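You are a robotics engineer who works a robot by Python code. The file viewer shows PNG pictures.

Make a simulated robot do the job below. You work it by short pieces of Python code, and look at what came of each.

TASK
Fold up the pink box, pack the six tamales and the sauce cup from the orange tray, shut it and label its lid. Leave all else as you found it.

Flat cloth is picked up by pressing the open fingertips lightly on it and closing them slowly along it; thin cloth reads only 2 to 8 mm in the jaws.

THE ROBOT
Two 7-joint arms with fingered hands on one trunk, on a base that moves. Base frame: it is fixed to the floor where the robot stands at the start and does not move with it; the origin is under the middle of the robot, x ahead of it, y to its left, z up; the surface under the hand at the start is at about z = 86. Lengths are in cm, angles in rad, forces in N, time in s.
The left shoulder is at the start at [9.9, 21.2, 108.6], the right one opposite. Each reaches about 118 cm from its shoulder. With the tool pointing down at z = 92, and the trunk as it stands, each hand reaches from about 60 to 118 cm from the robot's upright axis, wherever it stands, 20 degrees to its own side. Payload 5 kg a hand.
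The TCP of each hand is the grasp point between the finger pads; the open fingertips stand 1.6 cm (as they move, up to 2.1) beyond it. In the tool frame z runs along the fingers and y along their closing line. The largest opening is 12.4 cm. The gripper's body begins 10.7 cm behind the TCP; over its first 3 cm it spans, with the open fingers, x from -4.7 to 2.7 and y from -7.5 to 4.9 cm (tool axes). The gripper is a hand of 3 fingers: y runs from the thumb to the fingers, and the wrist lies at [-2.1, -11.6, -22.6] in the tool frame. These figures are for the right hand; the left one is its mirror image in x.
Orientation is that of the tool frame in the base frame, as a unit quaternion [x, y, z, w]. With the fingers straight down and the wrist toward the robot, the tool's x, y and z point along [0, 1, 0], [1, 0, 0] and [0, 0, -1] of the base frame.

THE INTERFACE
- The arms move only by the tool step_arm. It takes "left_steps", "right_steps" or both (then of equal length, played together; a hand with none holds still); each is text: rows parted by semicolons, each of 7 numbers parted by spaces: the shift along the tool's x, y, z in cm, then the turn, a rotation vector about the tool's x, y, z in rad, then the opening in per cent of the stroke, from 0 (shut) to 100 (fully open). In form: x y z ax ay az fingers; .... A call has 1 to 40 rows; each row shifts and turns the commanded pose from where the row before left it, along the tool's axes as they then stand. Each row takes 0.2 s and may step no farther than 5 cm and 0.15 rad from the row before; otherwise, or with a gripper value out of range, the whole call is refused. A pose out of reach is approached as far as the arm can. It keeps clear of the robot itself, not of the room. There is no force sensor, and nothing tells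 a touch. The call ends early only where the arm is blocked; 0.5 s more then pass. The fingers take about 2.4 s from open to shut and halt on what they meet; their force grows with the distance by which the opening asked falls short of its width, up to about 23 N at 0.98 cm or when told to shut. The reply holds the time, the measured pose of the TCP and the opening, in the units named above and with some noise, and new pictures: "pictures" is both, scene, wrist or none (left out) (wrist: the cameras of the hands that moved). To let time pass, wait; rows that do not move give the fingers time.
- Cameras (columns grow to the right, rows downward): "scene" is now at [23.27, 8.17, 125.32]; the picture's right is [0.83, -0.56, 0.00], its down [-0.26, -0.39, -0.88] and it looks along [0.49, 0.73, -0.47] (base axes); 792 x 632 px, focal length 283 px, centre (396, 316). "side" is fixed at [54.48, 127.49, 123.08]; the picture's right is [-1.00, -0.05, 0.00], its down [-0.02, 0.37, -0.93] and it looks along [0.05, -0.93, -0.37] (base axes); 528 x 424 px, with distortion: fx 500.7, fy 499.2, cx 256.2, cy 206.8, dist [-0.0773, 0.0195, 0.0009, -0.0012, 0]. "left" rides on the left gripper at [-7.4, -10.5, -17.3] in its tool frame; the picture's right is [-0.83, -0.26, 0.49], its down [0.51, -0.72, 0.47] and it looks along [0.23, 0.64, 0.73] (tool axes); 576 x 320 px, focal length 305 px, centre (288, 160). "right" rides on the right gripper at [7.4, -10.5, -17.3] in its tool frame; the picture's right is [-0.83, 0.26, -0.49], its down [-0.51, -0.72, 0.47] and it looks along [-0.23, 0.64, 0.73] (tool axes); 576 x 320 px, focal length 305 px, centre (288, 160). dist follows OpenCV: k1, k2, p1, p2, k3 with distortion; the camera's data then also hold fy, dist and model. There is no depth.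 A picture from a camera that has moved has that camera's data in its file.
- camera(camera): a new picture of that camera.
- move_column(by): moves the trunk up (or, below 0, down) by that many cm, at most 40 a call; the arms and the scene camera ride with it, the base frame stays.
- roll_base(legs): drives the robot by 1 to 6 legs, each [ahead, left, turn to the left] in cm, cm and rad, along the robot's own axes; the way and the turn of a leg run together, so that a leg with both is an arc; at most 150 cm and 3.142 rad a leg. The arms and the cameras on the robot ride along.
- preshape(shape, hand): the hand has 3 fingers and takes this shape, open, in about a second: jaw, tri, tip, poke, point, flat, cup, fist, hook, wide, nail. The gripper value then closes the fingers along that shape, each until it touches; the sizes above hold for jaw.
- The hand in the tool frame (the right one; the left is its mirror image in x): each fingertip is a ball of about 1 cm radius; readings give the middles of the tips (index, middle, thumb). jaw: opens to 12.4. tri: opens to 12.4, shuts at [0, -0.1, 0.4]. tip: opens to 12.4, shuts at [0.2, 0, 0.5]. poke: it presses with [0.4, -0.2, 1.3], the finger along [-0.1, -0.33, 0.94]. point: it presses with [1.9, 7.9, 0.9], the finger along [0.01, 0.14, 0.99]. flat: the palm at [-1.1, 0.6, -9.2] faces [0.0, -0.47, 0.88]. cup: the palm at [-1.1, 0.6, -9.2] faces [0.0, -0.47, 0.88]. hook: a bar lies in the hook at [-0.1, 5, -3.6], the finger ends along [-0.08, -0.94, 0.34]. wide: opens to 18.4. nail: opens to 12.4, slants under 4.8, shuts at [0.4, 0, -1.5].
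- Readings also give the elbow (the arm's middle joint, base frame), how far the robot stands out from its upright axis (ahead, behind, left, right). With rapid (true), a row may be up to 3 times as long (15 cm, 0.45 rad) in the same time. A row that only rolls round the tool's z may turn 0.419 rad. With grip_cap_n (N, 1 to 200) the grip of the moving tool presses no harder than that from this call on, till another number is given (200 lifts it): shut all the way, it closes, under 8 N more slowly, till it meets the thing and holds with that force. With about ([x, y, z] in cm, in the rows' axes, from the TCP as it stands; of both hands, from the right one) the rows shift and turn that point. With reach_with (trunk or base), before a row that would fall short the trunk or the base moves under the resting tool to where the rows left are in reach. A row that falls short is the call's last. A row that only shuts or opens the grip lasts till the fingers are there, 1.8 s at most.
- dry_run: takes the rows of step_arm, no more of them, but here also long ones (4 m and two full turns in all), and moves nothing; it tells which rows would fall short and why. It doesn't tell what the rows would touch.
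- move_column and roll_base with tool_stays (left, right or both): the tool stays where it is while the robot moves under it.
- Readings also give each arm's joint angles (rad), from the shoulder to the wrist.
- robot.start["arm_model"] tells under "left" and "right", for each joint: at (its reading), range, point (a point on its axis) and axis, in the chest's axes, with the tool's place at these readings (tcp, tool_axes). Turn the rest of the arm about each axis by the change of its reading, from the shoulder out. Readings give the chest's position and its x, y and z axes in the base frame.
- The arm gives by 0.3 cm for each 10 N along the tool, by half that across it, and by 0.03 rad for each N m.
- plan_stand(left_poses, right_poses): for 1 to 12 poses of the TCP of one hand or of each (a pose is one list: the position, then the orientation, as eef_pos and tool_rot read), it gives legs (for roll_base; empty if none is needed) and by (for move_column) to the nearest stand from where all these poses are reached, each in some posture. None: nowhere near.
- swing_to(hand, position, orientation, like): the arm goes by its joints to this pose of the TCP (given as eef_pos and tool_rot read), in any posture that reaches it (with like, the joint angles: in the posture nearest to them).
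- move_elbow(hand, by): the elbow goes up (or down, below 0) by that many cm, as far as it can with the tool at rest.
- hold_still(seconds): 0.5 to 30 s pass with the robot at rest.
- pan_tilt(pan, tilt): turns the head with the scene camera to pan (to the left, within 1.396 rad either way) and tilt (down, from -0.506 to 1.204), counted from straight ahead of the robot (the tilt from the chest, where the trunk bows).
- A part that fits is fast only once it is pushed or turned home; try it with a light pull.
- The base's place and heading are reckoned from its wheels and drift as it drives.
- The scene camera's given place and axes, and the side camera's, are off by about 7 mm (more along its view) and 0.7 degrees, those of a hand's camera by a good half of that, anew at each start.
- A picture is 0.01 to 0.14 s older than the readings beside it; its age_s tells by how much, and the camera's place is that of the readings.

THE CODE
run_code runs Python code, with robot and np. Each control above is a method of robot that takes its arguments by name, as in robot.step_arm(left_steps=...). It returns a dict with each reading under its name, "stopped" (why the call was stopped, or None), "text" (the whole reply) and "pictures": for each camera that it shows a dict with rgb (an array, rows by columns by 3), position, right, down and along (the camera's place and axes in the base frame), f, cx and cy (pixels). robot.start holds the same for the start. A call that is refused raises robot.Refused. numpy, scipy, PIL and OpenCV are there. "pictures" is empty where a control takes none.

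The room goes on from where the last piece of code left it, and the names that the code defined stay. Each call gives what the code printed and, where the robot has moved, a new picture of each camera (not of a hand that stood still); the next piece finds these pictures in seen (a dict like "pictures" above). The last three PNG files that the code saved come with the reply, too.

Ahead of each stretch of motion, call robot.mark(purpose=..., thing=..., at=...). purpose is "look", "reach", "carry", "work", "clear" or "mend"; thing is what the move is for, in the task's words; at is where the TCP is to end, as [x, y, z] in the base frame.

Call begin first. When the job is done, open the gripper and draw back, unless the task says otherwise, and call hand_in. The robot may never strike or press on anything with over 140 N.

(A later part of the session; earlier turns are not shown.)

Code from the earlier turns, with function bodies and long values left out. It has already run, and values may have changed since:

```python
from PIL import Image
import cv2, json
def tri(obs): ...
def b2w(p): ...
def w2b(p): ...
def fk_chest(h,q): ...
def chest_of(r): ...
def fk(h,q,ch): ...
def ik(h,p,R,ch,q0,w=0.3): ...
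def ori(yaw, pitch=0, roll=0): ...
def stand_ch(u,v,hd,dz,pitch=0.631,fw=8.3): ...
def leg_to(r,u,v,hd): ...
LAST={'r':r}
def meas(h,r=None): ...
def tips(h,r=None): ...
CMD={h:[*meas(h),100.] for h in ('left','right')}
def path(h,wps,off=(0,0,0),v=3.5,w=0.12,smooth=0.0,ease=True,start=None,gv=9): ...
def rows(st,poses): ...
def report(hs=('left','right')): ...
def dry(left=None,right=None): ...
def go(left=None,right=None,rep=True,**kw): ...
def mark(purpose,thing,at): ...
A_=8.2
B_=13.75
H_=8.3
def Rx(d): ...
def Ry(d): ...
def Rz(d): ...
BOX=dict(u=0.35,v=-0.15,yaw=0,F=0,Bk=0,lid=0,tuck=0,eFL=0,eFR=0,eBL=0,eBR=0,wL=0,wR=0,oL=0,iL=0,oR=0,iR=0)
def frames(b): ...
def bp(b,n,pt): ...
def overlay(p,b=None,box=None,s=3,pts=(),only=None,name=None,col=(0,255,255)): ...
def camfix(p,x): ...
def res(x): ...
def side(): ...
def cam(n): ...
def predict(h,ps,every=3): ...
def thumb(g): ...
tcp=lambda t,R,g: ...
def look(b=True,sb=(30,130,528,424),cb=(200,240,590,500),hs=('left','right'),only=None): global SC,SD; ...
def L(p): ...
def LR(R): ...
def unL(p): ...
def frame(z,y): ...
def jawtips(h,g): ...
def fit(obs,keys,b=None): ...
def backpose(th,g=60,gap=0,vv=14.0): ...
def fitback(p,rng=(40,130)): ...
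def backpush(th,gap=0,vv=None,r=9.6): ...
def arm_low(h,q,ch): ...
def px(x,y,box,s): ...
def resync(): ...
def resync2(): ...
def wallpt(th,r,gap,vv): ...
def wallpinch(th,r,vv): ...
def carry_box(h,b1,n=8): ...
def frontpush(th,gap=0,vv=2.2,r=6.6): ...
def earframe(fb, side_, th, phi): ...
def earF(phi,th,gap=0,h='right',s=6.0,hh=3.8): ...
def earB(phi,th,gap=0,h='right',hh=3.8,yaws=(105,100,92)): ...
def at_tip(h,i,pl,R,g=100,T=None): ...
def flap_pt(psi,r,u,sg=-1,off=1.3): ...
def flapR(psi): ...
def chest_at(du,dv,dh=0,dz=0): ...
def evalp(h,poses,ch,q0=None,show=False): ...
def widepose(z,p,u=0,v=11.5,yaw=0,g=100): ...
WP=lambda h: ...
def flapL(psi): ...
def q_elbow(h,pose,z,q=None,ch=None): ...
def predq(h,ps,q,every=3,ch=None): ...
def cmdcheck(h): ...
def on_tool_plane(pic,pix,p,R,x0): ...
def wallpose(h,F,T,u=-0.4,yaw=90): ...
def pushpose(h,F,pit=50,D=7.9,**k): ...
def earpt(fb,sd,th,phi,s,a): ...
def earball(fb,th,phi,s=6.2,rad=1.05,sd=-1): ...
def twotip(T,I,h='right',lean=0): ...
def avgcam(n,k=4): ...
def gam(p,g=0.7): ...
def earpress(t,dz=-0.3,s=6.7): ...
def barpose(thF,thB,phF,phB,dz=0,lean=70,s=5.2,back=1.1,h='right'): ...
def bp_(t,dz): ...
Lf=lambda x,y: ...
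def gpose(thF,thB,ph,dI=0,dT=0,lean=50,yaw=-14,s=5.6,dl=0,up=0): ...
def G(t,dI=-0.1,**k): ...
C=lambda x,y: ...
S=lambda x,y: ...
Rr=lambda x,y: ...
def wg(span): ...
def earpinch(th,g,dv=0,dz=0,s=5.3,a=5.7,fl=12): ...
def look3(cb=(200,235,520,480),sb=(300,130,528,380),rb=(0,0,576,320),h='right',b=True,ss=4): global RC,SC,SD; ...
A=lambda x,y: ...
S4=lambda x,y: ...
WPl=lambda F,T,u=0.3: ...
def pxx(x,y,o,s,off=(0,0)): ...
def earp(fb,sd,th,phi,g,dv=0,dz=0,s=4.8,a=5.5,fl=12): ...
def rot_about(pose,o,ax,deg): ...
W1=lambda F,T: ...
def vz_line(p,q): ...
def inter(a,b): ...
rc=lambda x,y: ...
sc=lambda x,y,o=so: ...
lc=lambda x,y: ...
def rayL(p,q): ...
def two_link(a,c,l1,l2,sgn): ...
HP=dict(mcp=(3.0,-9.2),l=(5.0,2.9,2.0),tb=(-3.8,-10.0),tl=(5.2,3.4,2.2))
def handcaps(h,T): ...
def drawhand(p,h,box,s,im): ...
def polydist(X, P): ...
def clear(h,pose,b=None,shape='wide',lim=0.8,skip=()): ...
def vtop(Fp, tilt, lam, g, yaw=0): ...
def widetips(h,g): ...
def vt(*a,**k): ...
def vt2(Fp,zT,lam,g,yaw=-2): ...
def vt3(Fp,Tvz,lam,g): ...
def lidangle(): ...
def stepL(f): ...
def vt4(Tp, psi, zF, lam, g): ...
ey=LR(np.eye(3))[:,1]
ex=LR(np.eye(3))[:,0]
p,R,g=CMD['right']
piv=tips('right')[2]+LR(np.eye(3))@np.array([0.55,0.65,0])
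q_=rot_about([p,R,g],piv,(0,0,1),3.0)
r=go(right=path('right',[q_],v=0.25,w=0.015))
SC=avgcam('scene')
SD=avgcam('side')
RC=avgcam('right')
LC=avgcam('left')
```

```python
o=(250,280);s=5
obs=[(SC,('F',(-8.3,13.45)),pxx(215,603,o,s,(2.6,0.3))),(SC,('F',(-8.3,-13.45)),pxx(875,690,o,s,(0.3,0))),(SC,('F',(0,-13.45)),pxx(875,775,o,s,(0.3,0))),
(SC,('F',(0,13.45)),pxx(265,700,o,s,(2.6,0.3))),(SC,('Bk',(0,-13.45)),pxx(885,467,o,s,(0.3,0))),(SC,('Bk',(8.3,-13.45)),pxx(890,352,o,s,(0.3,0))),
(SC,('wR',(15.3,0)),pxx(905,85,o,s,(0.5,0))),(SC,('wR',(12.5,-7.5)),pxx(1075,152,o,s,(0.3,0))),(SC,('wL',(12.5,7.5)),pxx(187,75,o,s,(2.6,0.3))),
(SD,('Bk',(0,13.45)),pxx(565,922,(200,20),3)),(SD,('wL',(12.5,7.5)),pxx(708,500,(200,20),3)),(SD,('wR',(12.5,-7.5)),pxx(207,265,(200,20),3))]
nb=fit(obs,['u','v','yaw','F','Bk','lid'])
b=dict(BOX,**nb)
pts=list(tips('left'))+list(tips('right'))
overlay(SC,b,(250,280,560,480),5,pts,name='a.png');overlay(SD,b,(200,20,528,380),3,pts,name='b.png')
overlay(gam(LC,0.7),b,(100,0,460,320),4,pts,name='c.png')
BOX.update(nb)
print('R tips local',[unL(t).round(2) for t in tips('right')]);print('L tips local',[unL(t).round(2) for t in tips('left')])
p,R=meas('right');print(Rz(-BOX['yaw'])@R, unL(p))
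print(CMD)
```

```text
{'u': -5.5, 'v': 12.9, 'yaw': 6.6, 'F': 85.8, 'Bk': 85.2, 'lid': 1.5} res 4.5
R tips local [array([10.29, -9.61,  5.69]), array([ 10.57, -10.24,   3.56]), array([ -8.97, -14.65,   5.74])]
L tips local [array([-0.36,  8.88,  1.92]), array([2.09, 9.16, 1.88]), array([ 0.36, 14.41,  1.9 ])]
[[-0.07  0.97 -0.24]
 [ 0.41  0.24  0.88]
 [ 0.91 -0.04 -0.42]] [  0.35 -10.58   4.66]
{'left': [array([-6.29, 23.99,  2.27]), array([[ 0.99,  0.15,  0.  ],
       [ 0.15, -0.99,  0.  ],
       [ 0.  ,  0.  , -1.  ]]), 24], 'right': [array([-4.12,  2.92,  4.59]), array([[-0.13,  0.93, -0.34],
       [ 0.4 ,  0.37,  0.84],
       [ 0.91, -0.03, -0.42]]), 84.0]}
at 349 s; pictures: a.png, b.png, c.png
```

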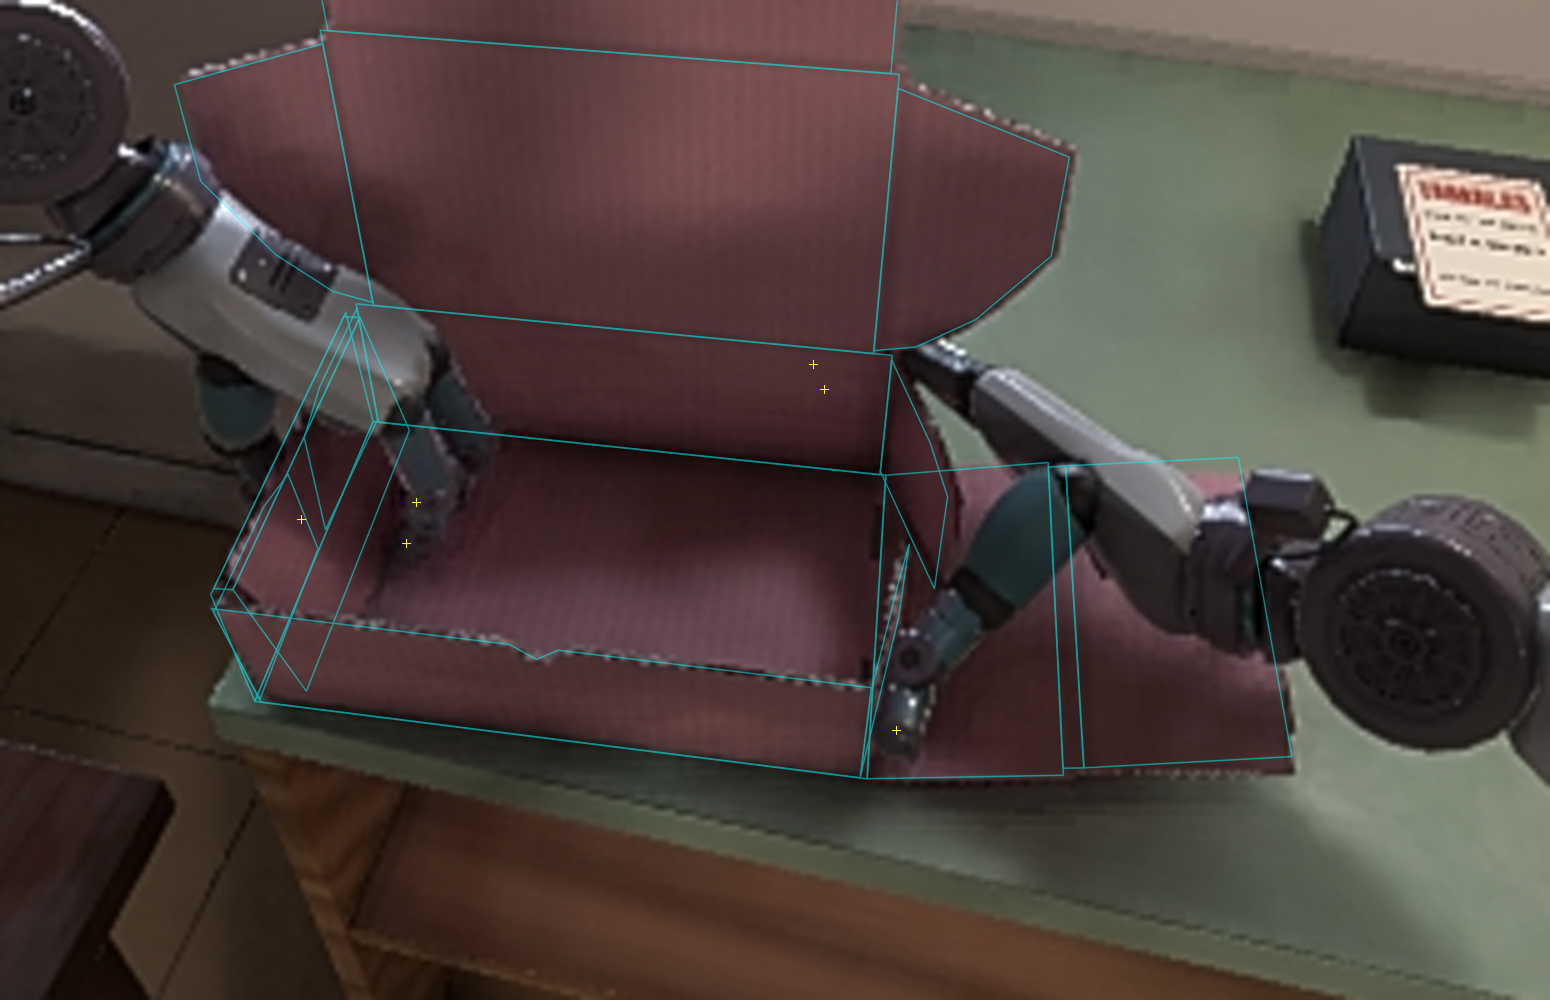

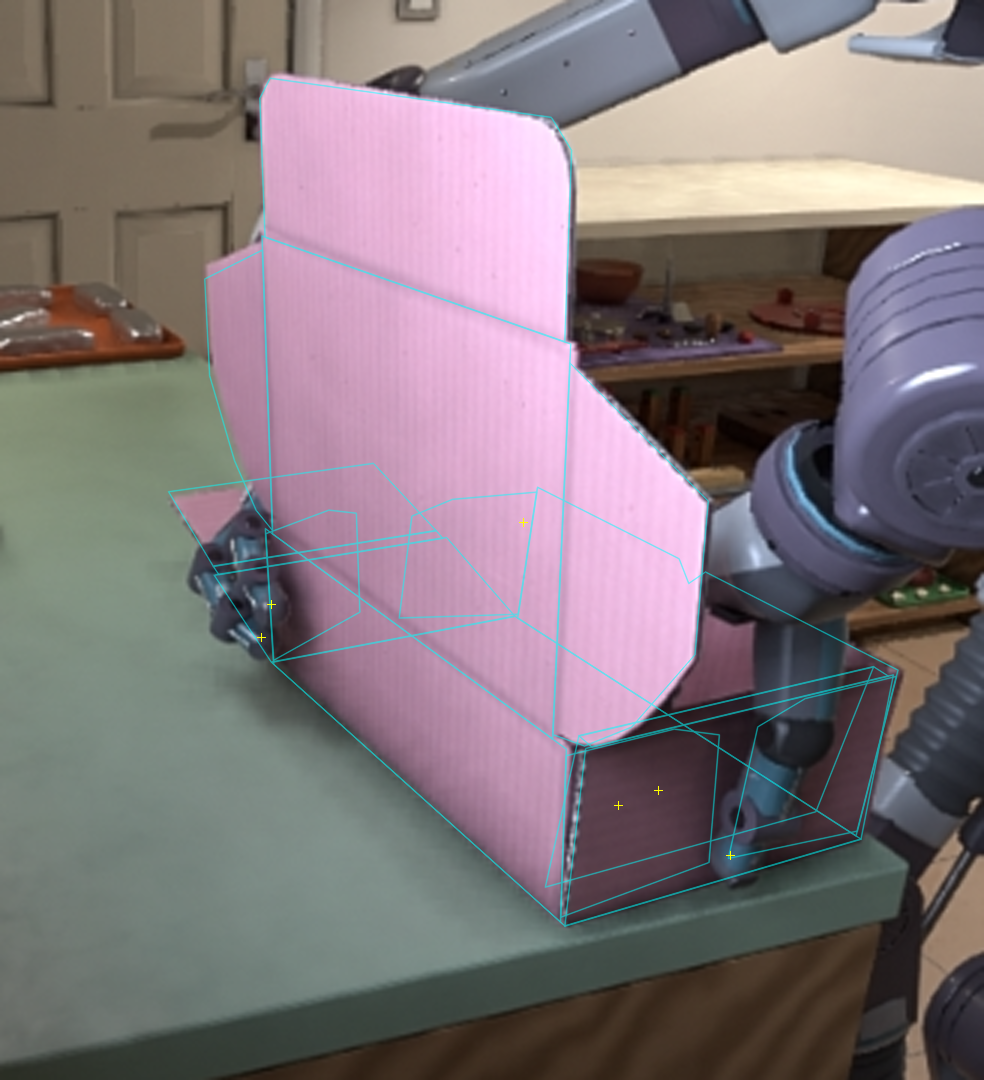

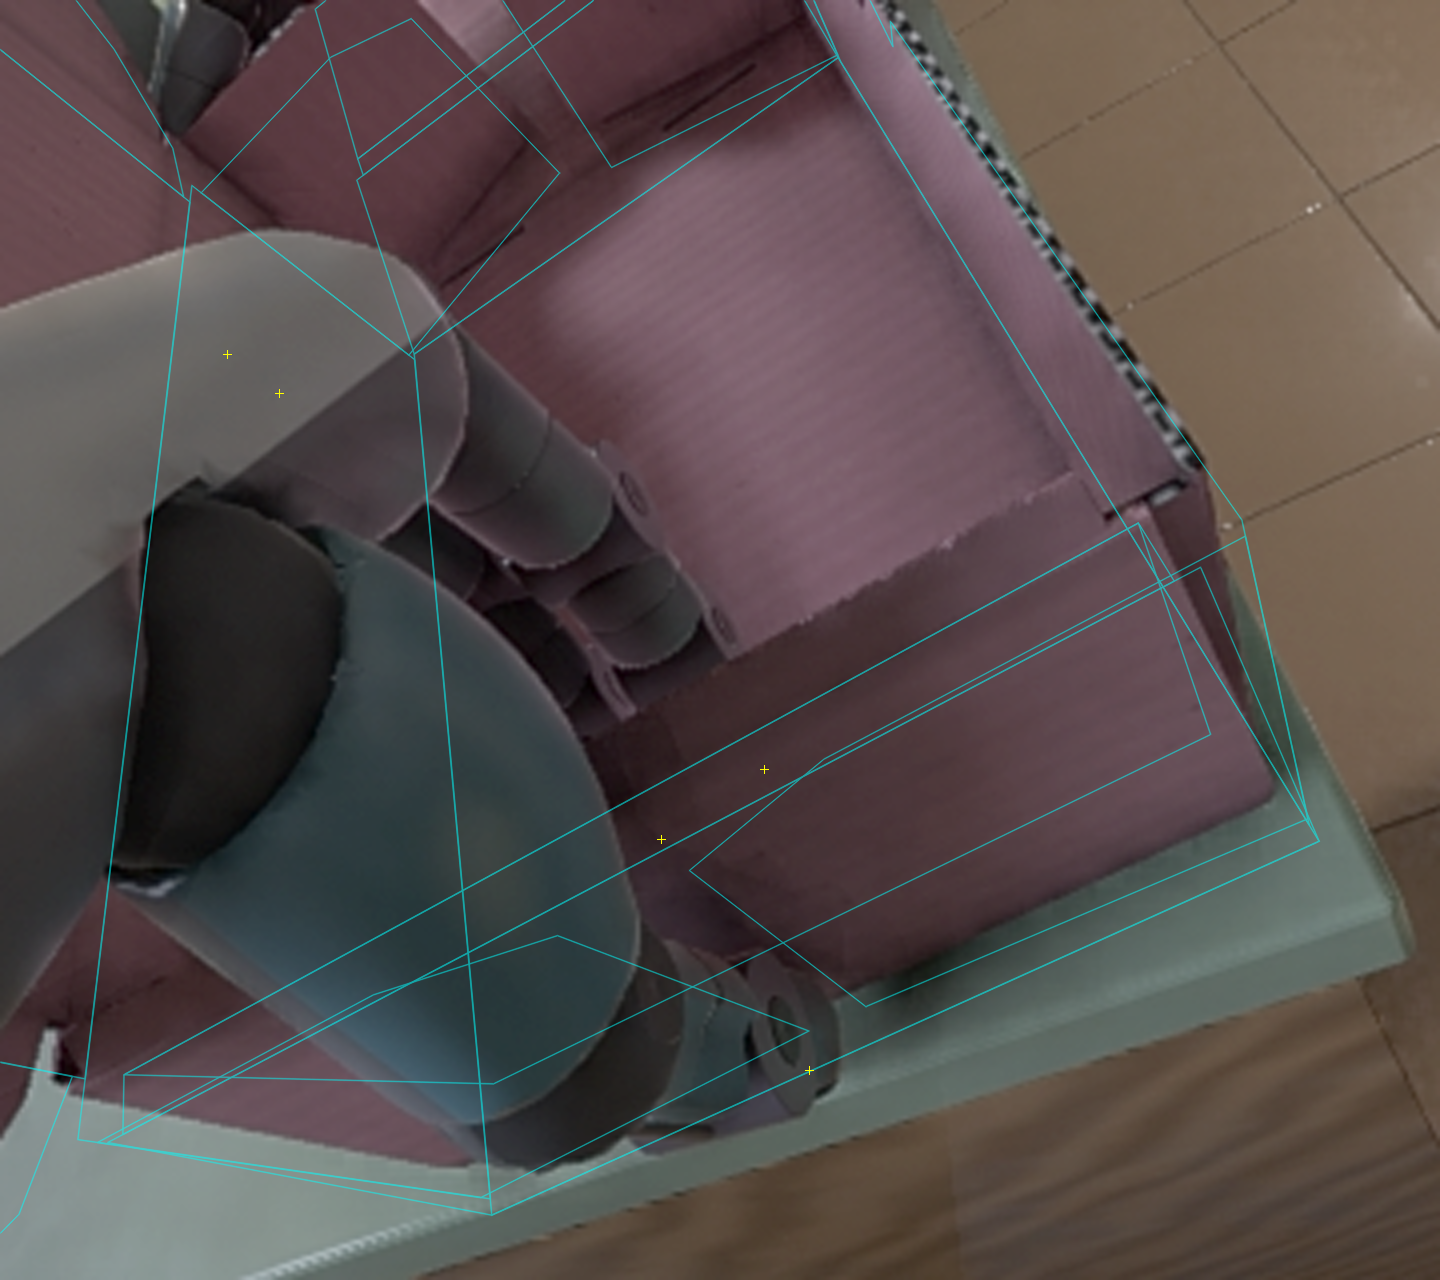

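```python
print(HP)
def Lpose(T,p,rho,g,h='left'):
    sg=1 if h=='left' else -1
    R=Ry(-rho)@ori(-90*sg,p);return [np.array(T,float)-R@jawtips(h,g)[2],R,g]   # local
def segdist(X,a,b):
    a=np.array(a,float);b=np.array(b,float);t=np.clip((X-a)@(b-a)/((b-a)@(b-a)),0,1);D=X-(a+t[:,None]*(b-a));d=np.linalg.norm(D,axis=1);i=d.argmin();return d[i],(a+t[i]*(b-a)),D[i]/d[i]
def stripclear(pose,h='left',v=13.33):
    p,R,g=pose;out=[]
    for a,c,r,n in handcaps(h,jawtips(h,g)):
        X=p+np.linspace(a,c,30)@R.T
        for nm,A1,B1 in (('in',(-7.9,v-0.43*np.sign(v),8.65),(7.9,v-0.43*np.sign(v),8.65)),('out',(-8.2,v+0.42*np.sign(v),8.45),(8.2,v+0.42*np.sign(v),8.45)),('front',(-8.2,-13,8.3),(-8.2,13,8.3))):
            d,q,nn=segdist(X,A1,B1);out.append((round(d-r-0.14,2),n,nm,round(q[0],1),nn.round(2).tolist()))
    return sorted(out)[:3]
for p in (0,15,22,30,38):
    for rho in (15,25,30,35,40):
        g=(2.84/np.cos(np.radians(p))-2.1)/12.3*100
        ps=Lpose((0.4,14.89,1.9),p,rho,g);print(p,rho,stripclear(ps))
```

```text
{'mcp': (4.6, -8.8), 'l': (5.6, 3.0, 2.2), 'tb': (-3.8, -10.0), 'tl': (5.2, 3.4, 2.2)}
0 15 [(np.float64(1.22), 'th0', 'out', np.float64(-1.3), [0.0, 1.0, -0.1]), (np.float64(1.6), 'palm', 'in', np.float64(-3.3), [0.0, -0.46, 0.89]), (np.float64(1.94), 'th1', 'out', np.float64(-1.0), [0.0, 0.89, -0.46])]
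0 25 [(np.float64(0.92), 'palm', 'in', np.float64(-5.0), [0.0, -0.57, 0.82]), (np.float64(1.27), 'th0', 'out', np.float64(-2.5), [0.0, 0.99, -0.11]), (np.float64(1.59), 'palm', 'out', np.float64(-5.0), [0.0, -0.63, 0.78])]
0 30 [(np.float64(0.52), 'palm', 'in', np.float64(-5.8), [0.0, -0.56, 0.83]), (np.float64(1.19), 'palm', 'out', np.float64(-5.9), [0.0, -0.63, 0.78]), (np.float64(1.29), 'palm', 'front', np.float64(-8.2), [0.73, 0.0, 0.68])]
0 35 [(np.float64(0.05), 'palm', 'in', np.float64(-6.7), [0.0, -0.57, 0.82]), (np.float64(0.37), 'palm', 'front', np.float64(-8.2), [0.71, 0.0, 0.71]), (np.float64(0.71), 'palm', 'out', np.float64(-6.9), [0.0, -0.56, 0.83])]
0 40 [(np.float64(-0.56), 'palm', 'front', np.float64(-8.2), [0.69, 0.0, 0.73]), (np.float64(-0.49), 'palm', 'in', np.float64(-7.5), [0.0, -0.6, 0.8]), (np.float64(0.16), 'palm', 'out', np.float64(-7.7), [0.0, -0.59, 0.81])]
15 15 [(np.float64(1.25), 'f0', 'in', np.float64(-2.5), [0.0, -0.94, 0.34]), (np.float64(1.46), 'f1', 'in', np.float64(-0.1), [0.0, -0.94, 0.35]), (np.float64(1.94), 'palm', 'in', np.float64(-3.5), [0.0, 0.29, 0.96])]
15 25 [(np.float64(1.02), 'f0', 'in', np.float64(-4.1), [0.0, -0.92, 0.39]), (np.float64(1.15), 'palm', 'in', np.float64(-5.2), [0.0, 0.36, 0.93]), (np.float64(1.15), 'palm', 'out', np.float64(-5.2), [0.0, 0.09, 1.0])]
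15 30 [(np.float64(0.63), 'palm', 'out', np.float64(-6.1), [0.0, 0.11, 0.99]), (np.float64(0.66), 'palm', 'in', np.float64(-6.1), [0.0, 0.42, 0.91]), (np.float64(0.86), 'f0', 'in', np.float64(-4.9), [0.0, -0.93, 0.37])]
15 35 [(np.float64(0.03), 'palm', 'out', np.float64(-6.8), [0.0, 0.14, 0.99]), (np.float64(0.14), 'palm', 'in', np.float64(-6.8), [0.0, 0.52, 0.85]), (np.float64(0.66), 'f0', 'in', np.float64(-5.9), [0.0, -0.92, 0.39])]
15 40 [(np.float64(-0.62), 'palm', 'out', np.float64(-7.6), [0.0, 0.2, 0.98]), (np.float64(-0.39), 'palm', 'in', np.float64(-7.6), [0.0, 0.69, 0.72]), (np.float64(-0.08), 'palm', 'front', np.float64(-8.2), [0.32, 0.53, 0.78])]
22 15 [(np.float64(0.62), 'f0', 'in', np.float64(-2.5), [0.0, -0.89, 0.45]), (np.float64(0.91), 'f1', 'in', np.float64(-0.1), [0.0, -0.9, 0.44]), (np.float64(1.47), 'f0', 'out', np.float64(-2.5), [-0.0, -0.9, 0.44])]
22 25 [(np.float64(0.32), 'f0', 'in', np.float64(-4.1), [0.0, -0.84, 0.54]), (np.float64(0.81), 'f1', 'in', np.float64(-1.5), [-0.0, -0.86, 0.52]), (np.float64(1.15), 'f0', 'out', np.float64(-4.1), [0.0, -0.87, 0.5])]
22 30 [(np.float64(0.1), 'f0', 'in', np.float64(-4.9), [0.0, -0.85, 0.53]), (np.float64(0.71), 'f1', 'in', np.float64(-2.3), [0.0, -0.85, 0.52]), (np.float64(0.94), 'f0', 'out', np.float64(-5.0), [0.0, -0.87, 0.49])]
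22 35 [(np.float64(-0.15), 'f0', 'in', np.float64(-5.7), [-0.0, -0.88, 0.47]), (np.float64(0.57), 'f1', 'in', np.float64(-3.2), [-0.0, -0.82, 0.57]), (np.float64(0.59), 'palm', 'out', np.float64(-6.9), [0.0, 0.61, 0.79])]
22 40 [(np.float64(-0.47), 'f0', 'in', np.float64(-6.8), [0.0, -0.79, 0.61]), (np.float64(0.1), 'palm', 'out', np.float64(-7.6), [0.0, 0.75, 0.66]), (np.float64(0.35), 'f0', 'out', np.float64(-7.0), [0.0, -0.81, 0.59])]
30 15 [(np.float64(0.08), 'f0', 'in', np.float64(-2.5), [0.0, -0.83, 0.56]), (np.float64(0.45), 'f1', 'in', np.float64(-0.1), [0.0, -0.79, 0.62]), (np.float64(0.83), 'f1', 'in', np.float64(0.3), [-0.0, -0.96, -0.27])]
30 25 [(np.float64(-0.31), 'f0', 'in', np.float64(-3.9), [0.0, -0.81, 0.58]), (np.float64(0.32), 'f1', 'in', np.float64(-1.5), [-0.0, -0.78, 0.63]), (np.float64(0.48), 'f0', 'out', np.float64(-4.1), [0.0, -0.8, 0.6])]
30 30 [(np.float64(-0.57), 'f0', 'in', np.float64(-4.7), [0.0, -0.79, 0.61]), (np.float64(0.19), 'f1', 'in', np.float64(-2.3), [0.0, -0.77, 0.64]), (np.float64(0.21), 'f0', 'out', np.float64(-4.9), [0.0, -0.79, 0.61])]
30 35 [(np.float64(-0.88), 'f0', 'in', np.float64(-5.5), [0.0, -0.84, 0.55]), (np.float64(-0.12), 'f0', 'out', np.float64(-5.8), [0.0, -0.72, 0.69]), (np.float64(0.02), 'f1', 'in', np.float64(-3.0), [0.0, -0.78, 0.62])]
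30 40 [(np.float64(-1.25), 'f0', 'in', np.float64(-6.4), [0.0, 0.05, 1.0]), (np.float64(-0.51), 'f0', 'out', np.float64(-6.6), [0.0, -0.79, 0.61]), (np.float64(-0.21), 'f1', 'in', np.float64(-3.9), [0.0, -0.74, 0.68])]
38 15 [(np.float64(-0.23), 'f0', 'in', np.float64(-2.5), [0.0, -0.71, 0.71]), (np.float64(0.08), 'f1', 'in', np.float64(0.2), [-0.0, -0.99, -0.14]), (np.float64(0.17), 'f0', 'in', np.float64(-2.2), [-0.0, -0.99, -0.14])]
38 25 [(np.float64(-0.68), 'f0', 'in', np.float64(-3.9), [0.0, -0.55, 0.84]), (np.float64(0.02), 'f0', 'out', np.float64(-4.0), [0.0, -0.69, 0.72]), (np.float64(0.06), 'f1', 'in', np.float64(-1.5), [-0.0, -0.66, 0.76])]
38 30 [(np.float64(-1.0), 'f0', 'in', np.float64(-4.6), [0.0, -0.66, 0.75]), (np.float64(-0.29), 'f0', 'out', np.float64(-4.8), [0.0, -0.63, 0.78]), (np.float64(-0.09), 'f1', 'in', np.float64(-2.2), [-0.0, -0.62, 0.78])]
38 35 [(np.float64(-1.21), 'f0', 'in', np.float64(-5.3), [0.0, 0.98, -0.2]), (np.float64(-0.67), 'f0', 'out', np.float64(-5.5), [0.0, -0.57, 0.82]), (np.float64(-0.29), 'f1', 'in', np.float64(-3.0), [0.0, -0.61, 0.79])]
38 40 [(np.float64(-1.1), 'f0', 'out', np.float64(-6.3), [0.0, -0.4, 0.92]), (np.float64(-0.8), 'f0', 'in', np.float64(-6.0), [0.0, 0.45, -0.89]), (np.float64(-0.55), 'f1', 'in', np.float64(-3.7), [0.0, -0.64, 0.77])]
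at 349 s; pictures: none, as the robot has not moved
```

```python
TL=unL(CMD['left'][0]+CMD['left'][1]@jawtips('left',24)[2]);print('L thumb cmd',TL)
TR=unL(CMD['right'][0]+CMD['right'][1]@widetips('right',100)[2]);print('R thumb cmd',TR)
yawL=np.degrees(np.arctan2(CMD['left'][1][1,1],CMD['left'][1][0,1]))-BOX['yaw'];print(yawL)
def Lp(T,p,rho,g,h='left'):
    q=Lpose(T,p,rho,g,h);return [L(q[0]),LR(q[1]),g]
A=vt4((-9.05,-14.6,5.55),6,4.45,65,100);B=vt4((-10.05,-15.45,5.45),6,4.35,65,100)
pr=path('right',[A,B],v=1.0,w=0.045,gv=100,smooth=0.4)
for q in pr: q[2]=100
l1=Lp(TL+np.array([0,0,0.05]),12,20,25)
pl=path('left',[l1],off=jawtips('left',24)[2],v=1.5,w=0.1)
print(len(pr),len(pl))
dry(left=pl,right=pr)
predict('left',pl+path('left',[Lp((0.4,14.5,1.8),12,40,5)],start=pl[-1],w=0.1),2)
print([unL(B[0]+B[1]@t).round(2) for t in widetips('right',100)])
print([unL(l1[0]+l1[1]@t).round(2) for t in jawtips('left',25)])
```

```text
L thumb cmd [ 0.34 13.65  1.87]
R thumb cmd [ -9.17 -14.38   5.72]
-87.70059263865205
7 7
left 7 every row is in reach
left fingertips at the last pose, as now bent (base frame): [[36.3, 63.6, 89.4], [38.3, 64.7, 90.2], [35.0, 69.0, 88.6]]
right 7 every row is in reach
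right fingertips at the last pose, as now bent (base frame): [[54.4, 50.9, 91.3], [54.9, 50.2, 89.1], [37.5, 40.3, 91.4]]
0 [-6.3 23.8  2.4] [ 0.65  0.93 -0.27  1.97  1.51 -1.41 -0.91] e 0.00 m 0.55 bulb,elb,wr [-18.  42.  21.] [-46.  54.  15.] [-6. 36. 25.]
2 [-6.5 23.   2.9] [ 0.56  0.93 -0.19  2.02  1.52 -1.31 -1.  ] e 0.00 m 0.49 bulb,elb,wr [-21.  43.  21.] [-49.  54.  15.] [-9. 36. 24.]
4 [-6.6 22.1  3.4] [ 0.45  0.92 -0.1   2.07  1.54 -1.2  -1.13] e 0.00 m 0.44 bulb,elb,wr [-24.  43.  20.] [-52.  54.  14.] [-12.  37.  24.]
6 [-6.8 21.6  3.7] [ 0.39  0.9  -0.05  2.09  1.55 -1.15 -1.21] e 0.00 m 0.42 bulb,elb,wr [-25.  43.  19.] [-53.  53.  13.] [-13.  37.  23.]
8 [-6.8 22.7  3.3] [ 0.32  0.9   0.01  2.11  1.54 -1.1  -1.3 ] e 0.00 m 0.40 bulb,elb,wr [-27.  43.  18.] [-56.  53.  13.] [-15.  38.  22.]
10 [-6.9 24.9  2.7] [ 0.18  0.86  0.12  2.13  1.53 -1.02 -1.5 ] e 0.00 m 0.38 bulb,elb,wr [-31.  44.  17.] [-60.  52.  12.] [-18.  40.  20.]
12 [-7.  26.1  2.3] [ 0.12  0.82  0.18  2.14  1.54 -0.98 -1.61] e 0.00 m 0.38 bulb,elb,wr [-33.  45.  16.] [-62.  51.  11.] [-20.  41.  19.]
[array([ 10.1 , -12.81,   5.58]), array([ 10.16, -13.85,   3.36]), array([-10.04, -15.35,   5.57])]
[array([-0.77,  8.56,  2.56]), array([1.46, 8.56, 3.37]), array([ 0.34, 13.65,  1.92])]
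at 349 s; pictures: scene, side
```

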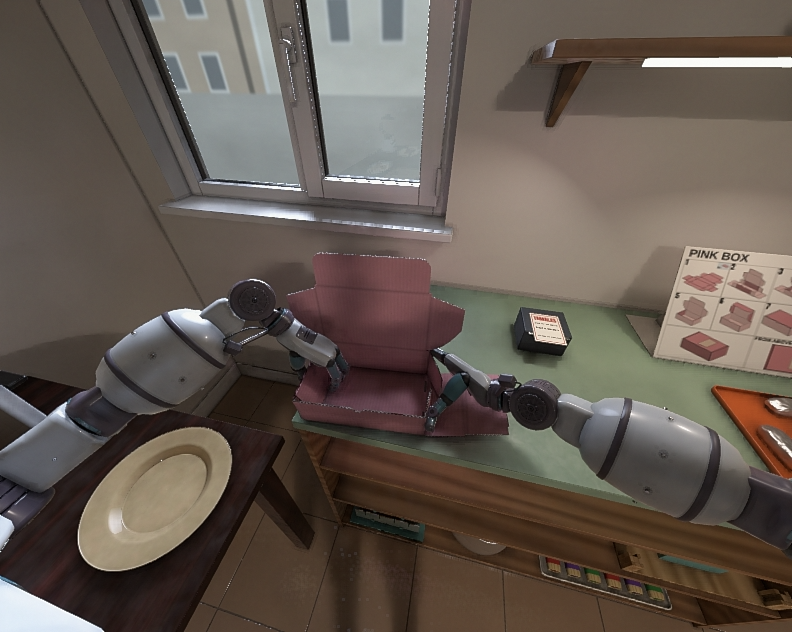

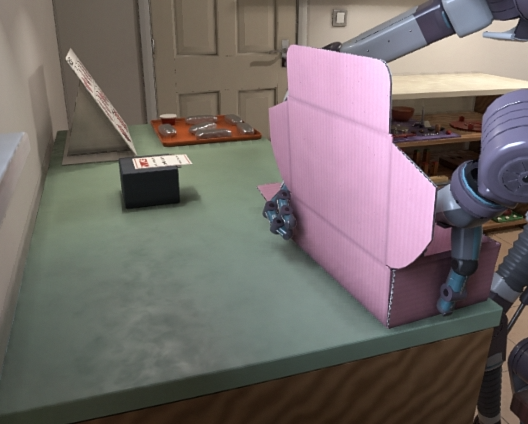

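```python
mark('mend','pink box',B[0])
go(left=pl,right=pr+[pr[-1]]*1)
SC=avgcam('scene');SD=avgcam('side');RC=avgcam('right');LC=avgcam('left')
pts=list(tips('left'))+list(tips('right'))
overlay(SC,BOX,(250,280,560,480),5,pts,name='a.png')
overlay(SD,BOX,(200,20,528,380),3,pts,name='b.png')
Image.fromarray(np.vstack([cv2.resize(gam(RC,0.7)['rgb'],None,fx=2,fy=2,interpolation=cv2.INTER_CUBIC),cv2.resize(gam(LC,0.7)['rgb'],None,fx=2,fy=2,interpolation=cv2.INTER_CUBIC)])).save('c.png')
print('R tips local',[unL(t).round(2) for t in tips('right')]);print('L tips local',[unL(t).round(2) for t in tips('left')])
```

```text
left tcp [-6.54 21.96  3.69] err [0.22 0.4  0.02] rot err [ 0.18 -0.01 -0.11] w 3.08 elbow [-53.  53.  13.] q [ 0.4   0.92 -0.05  2.09  1.56 -1.15 -1.22]
   tips [[-7.05, 19.91, 3.43], [-4.78, 20.14, 4.25], [-6.23, 25.28, 2.82]]
right tcp [-4.36 -0.09  4.02] err [-0.2  -0.52 -0.37] rot err [0.12 0.05 0.77] w 18.4 elbow [-33. -61.  19.] q [ 1.17  0.87 -1.3   2.    1.05 -0.25  1.24]
   tips [[5.8, 0.9, 5.17], [6.04, 0.0, 2.93], [-13.98, -4.23, 5.14]]
R tips local [array([  9.82, -13.25,   5.17]), array([  9.95, -14.17,   2.93]), array([-10.42, -16.09,   5.14])]
L tips local [array([-0.77,  7.11,  3.43]), array([1.51, 7.08, 4.25]), array([ 0.65, 12.35,  2.82])]
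at 351 s; pictures: scene, right, left, side, a.png, b.png, c.png
```

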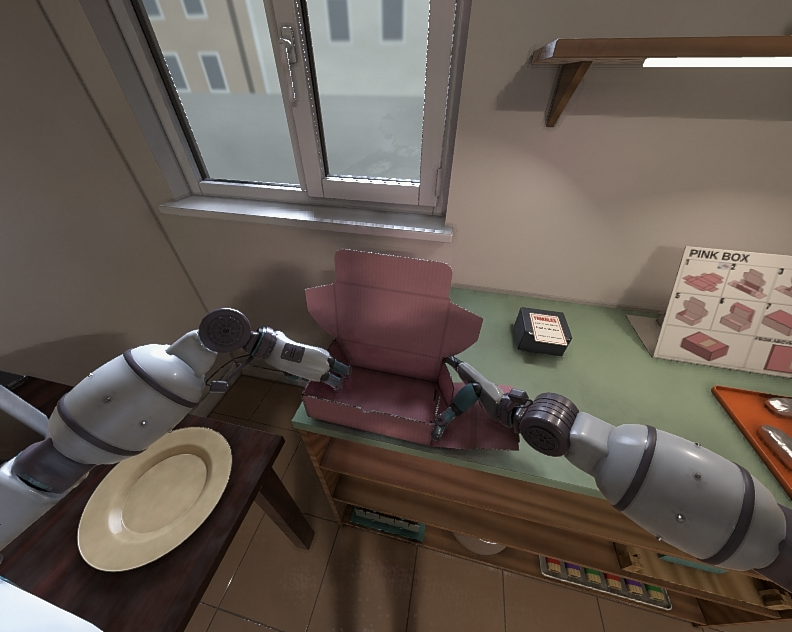

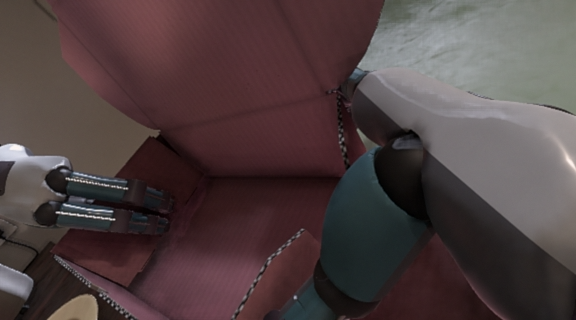

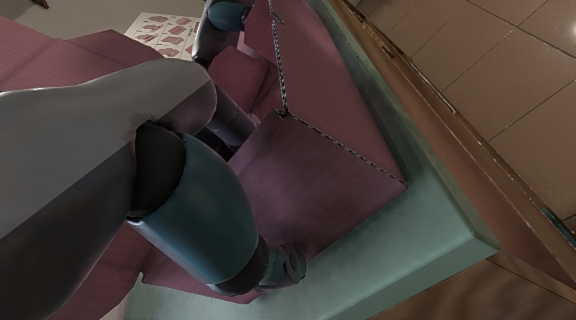

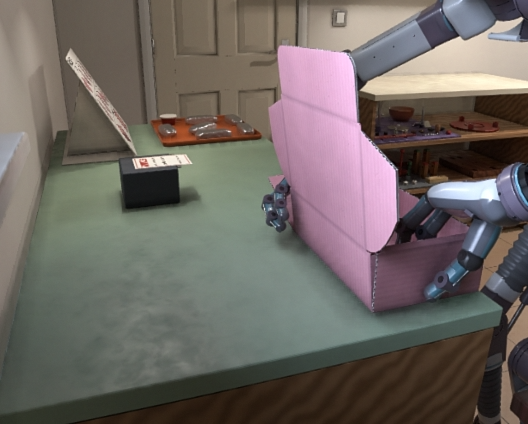

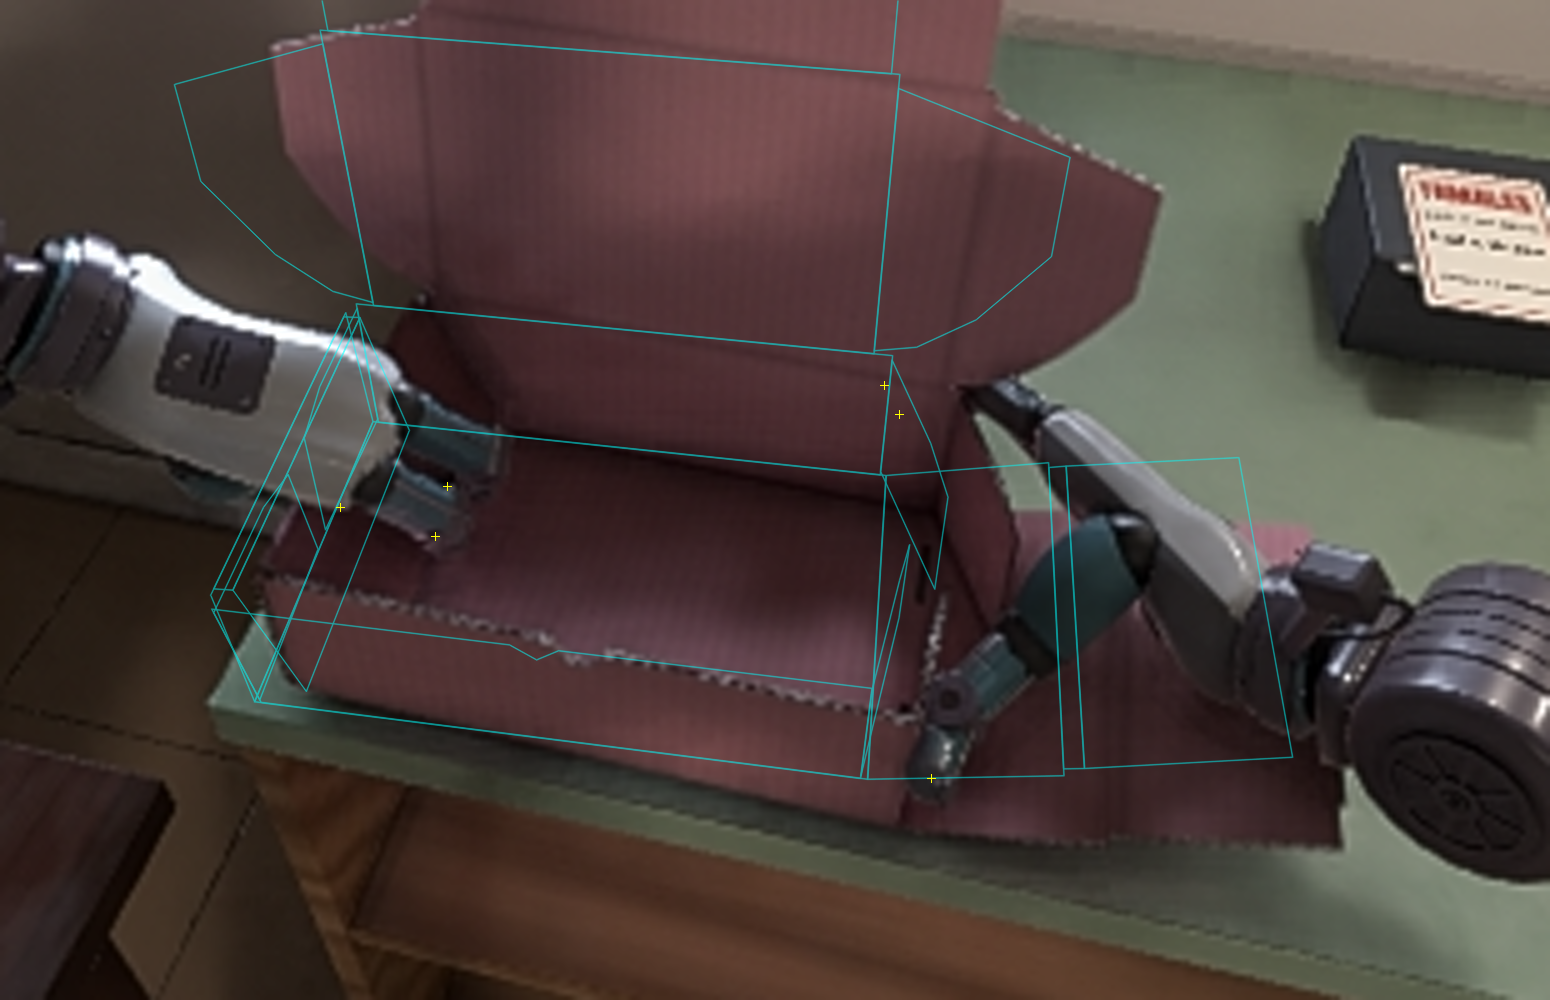

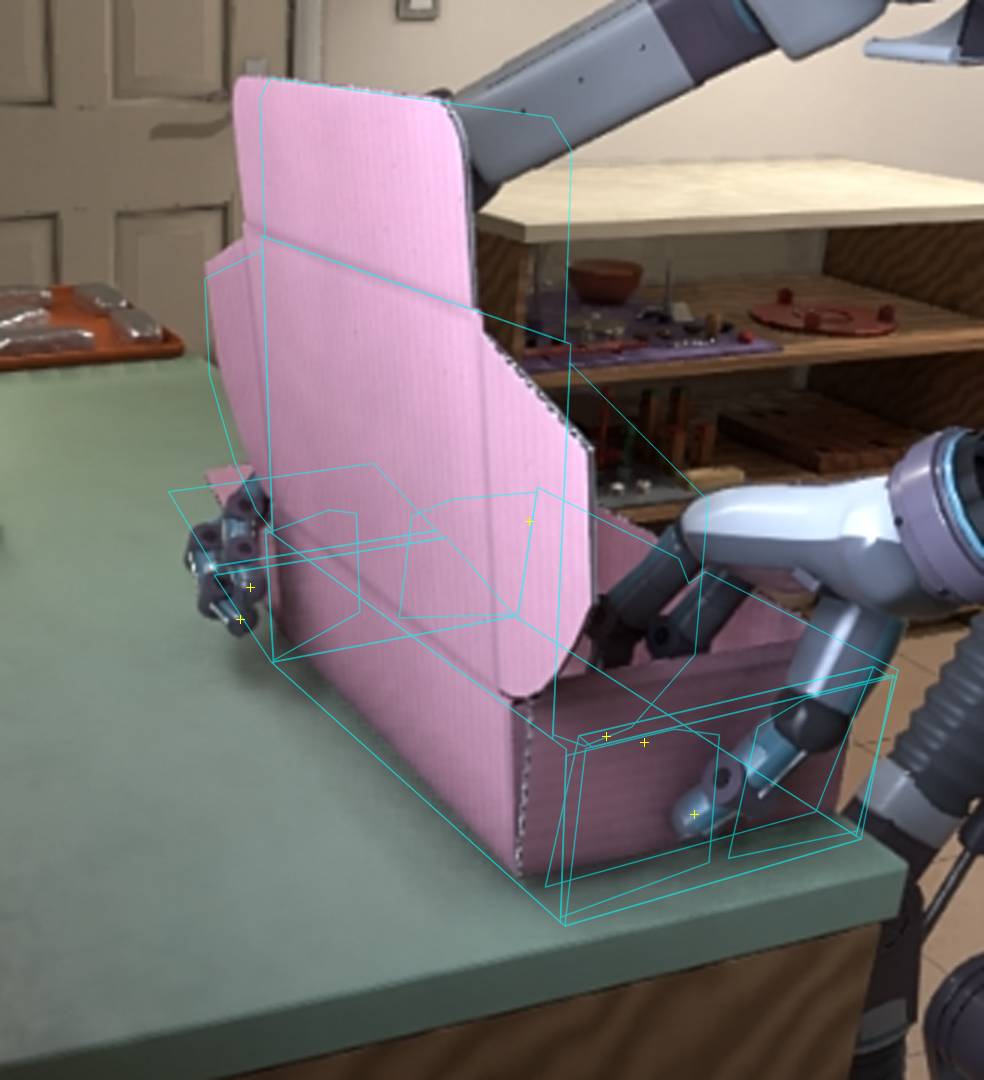

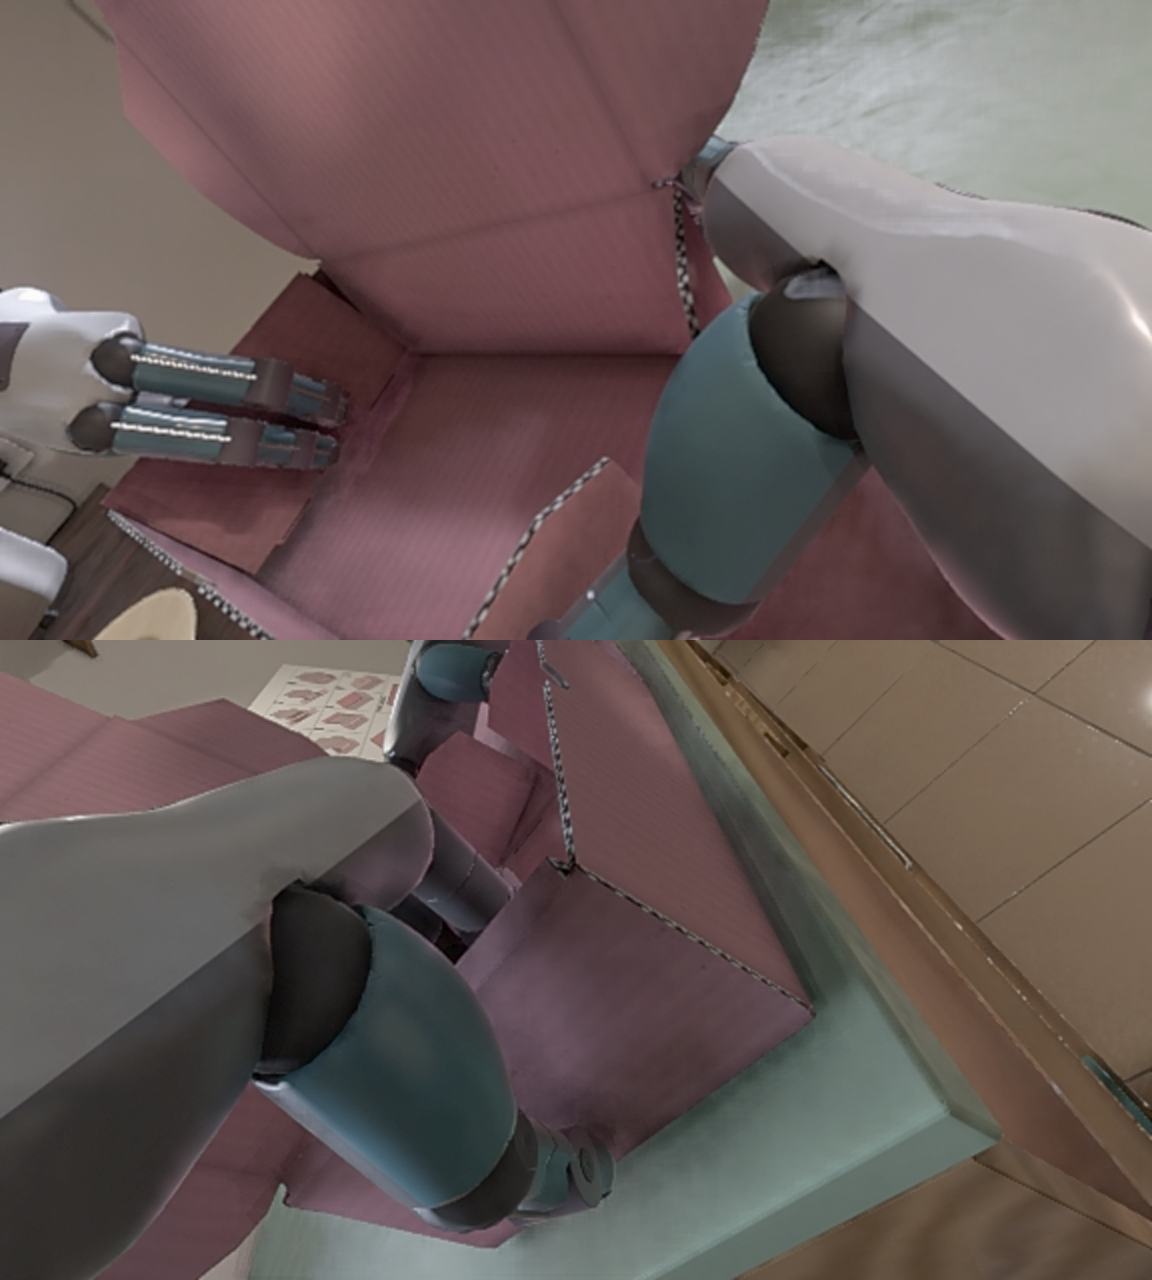

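```python
def frames(b):
    T={};R0=Rz(b['yaw'])@Rx(b.get('roll',0))@Ry(b.get('pit',0));p0=np.array([b['u'],b['v'],0.15+b.get('z',0)]);T['floor']=(p0,R0)
    def ch(n,par,o,R): p,Q=T[par];T[n]=(p+Q@np.array(o,float),Q@R)
    ch('F','floor',(-A_,0,0),Ry(b['F']));ch('Bk','floor',(A_,0,0),Ry(-b['Bk']))
    ch('lid','Bk',(H_,0,0),Ry(-b['lid']));ch('tuck','lid',(16,0,0),Ry(-b['tuck']))
    for s,n in ((1,'L'),(-1,'R')):
        ch('eF'+n,'F',(0,s*13.45,0),Rx(s*b['eF'+n]));ch('eB'+n,'Bk',(0,s*13.45,0),Rx(s*b['eB'+n]))
        ch('w'+n,'lid',(0,s*12.55,0),Rx(s*b['w'+n]))
        ch('o'+n,'floor',(0,s*B_,0),Rx(s*b['o'+n]));ch('s'+n,'o'+n,(0,s*H_,0),Rx(s*b['i'+n]/2));ch('i'+n,'s'+n,(0,s*0.85,0),Rx(s*b['i'+n]/2))
    return T
BOX.update(roll=0,pit=0,z=0)
o=(250,280);s=5;so=(2.6,0.3);s0=(0.3,0)
obs=[(SC,('F',(-8.3,13.45)),pxx(265,580,o,s,so)),(SC,('F',(-8.3,-13.45)),pxx(915,718,o,s,s0)),(SC,('F',(0,-13.45)),pxx(903,825,o,s,s0)),
(SC,('F',(0,13.45)),pxx(303,688,o,s,so)),(SC,('Bk',(0,-13.45)),pxx(943,515,o,s,s0)),(SC,('Bk',(8.3,-13.45)),pxx(962,390,o,s,s0)),(SC,('Bk',(8.3,13.45)),pxx(422,295,o,s,so)),
(SC,('wR',(12.5,-7.5)),pxx(1163,190,o,s,s0)),(SC,('wL',(12.5,7.5)),pxx(272,48,o,s,so)),
(SD,('Bk',(0,13.45)),pxx(520,877,(200,20),3)),(SD,('Bk',(8.3,13.45)),pxx(527,703,(200,20),3)),(SD,('wL',(12.5,7.5)),pxx(590,448,(200,20),3)),(SD,('wR',(12.5,-7.5)),pxx(205,265,(200,20),3)),
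(LC,('F',(0,13.45)),(406+10,186+12)),(LC,('F',(-8.3,13.45)),(287+10,112+12))]
nb=fit(obs,['u','v','yaw','F','Bk','lid','roll','z','pit'])
b=dict(BOX,**nb)
overlay(SC,b,(250,280,560,480),5,pts,name='a.png');overlay(SD,b,(200,20,528,380),3,pts,name='b.png')
overlay(gam(LC,0.7),b,(100,0,460,320),4,pts,name='c.png')
P0,R0=frames(b)['floor']
print([((t-P0)@R0).round(2) for t in pts]); print(R0.T@meas('right')[1]); print(LAST['r']['right_fingertips'],LAST['r']['left_fingertips'])
```

```text
{'u': -6.0, 'v': 10.9, 'yaw': 1.6, 'F': 90.4, 'Bk': 86.7, 'lid': -7.1, 'roll': 1.5, 'z': 0.4, 'pit': -0.6} res 3.0
[array([-0.73,  9.12,  2.62]), array([1.55, 9.31, 3.42]), array([ 0.23, 14.45,  1.87]), array([ 11.6 , -10.19,   4.74]), array([ 11.79, -11.15,   2.53]), array([ -8.32, -14.76,   5.02])]
[[-0.04  0.98 -0.2 ]
 [ 0.44  0.2   0.87]
 [ 0.9  -0.05 -0.44]]
[[0.81, 10.07, -1.9], [-1.61, 10.18, -1.8], [-0.1, -10.35, -1.95]] [[-0.78, 1.94, 0.4], [1.65, 1.96, 0.41], [0.34, -3.41, 0.36]]
at 351 s; pictures: a.png, b.png, c.png
```

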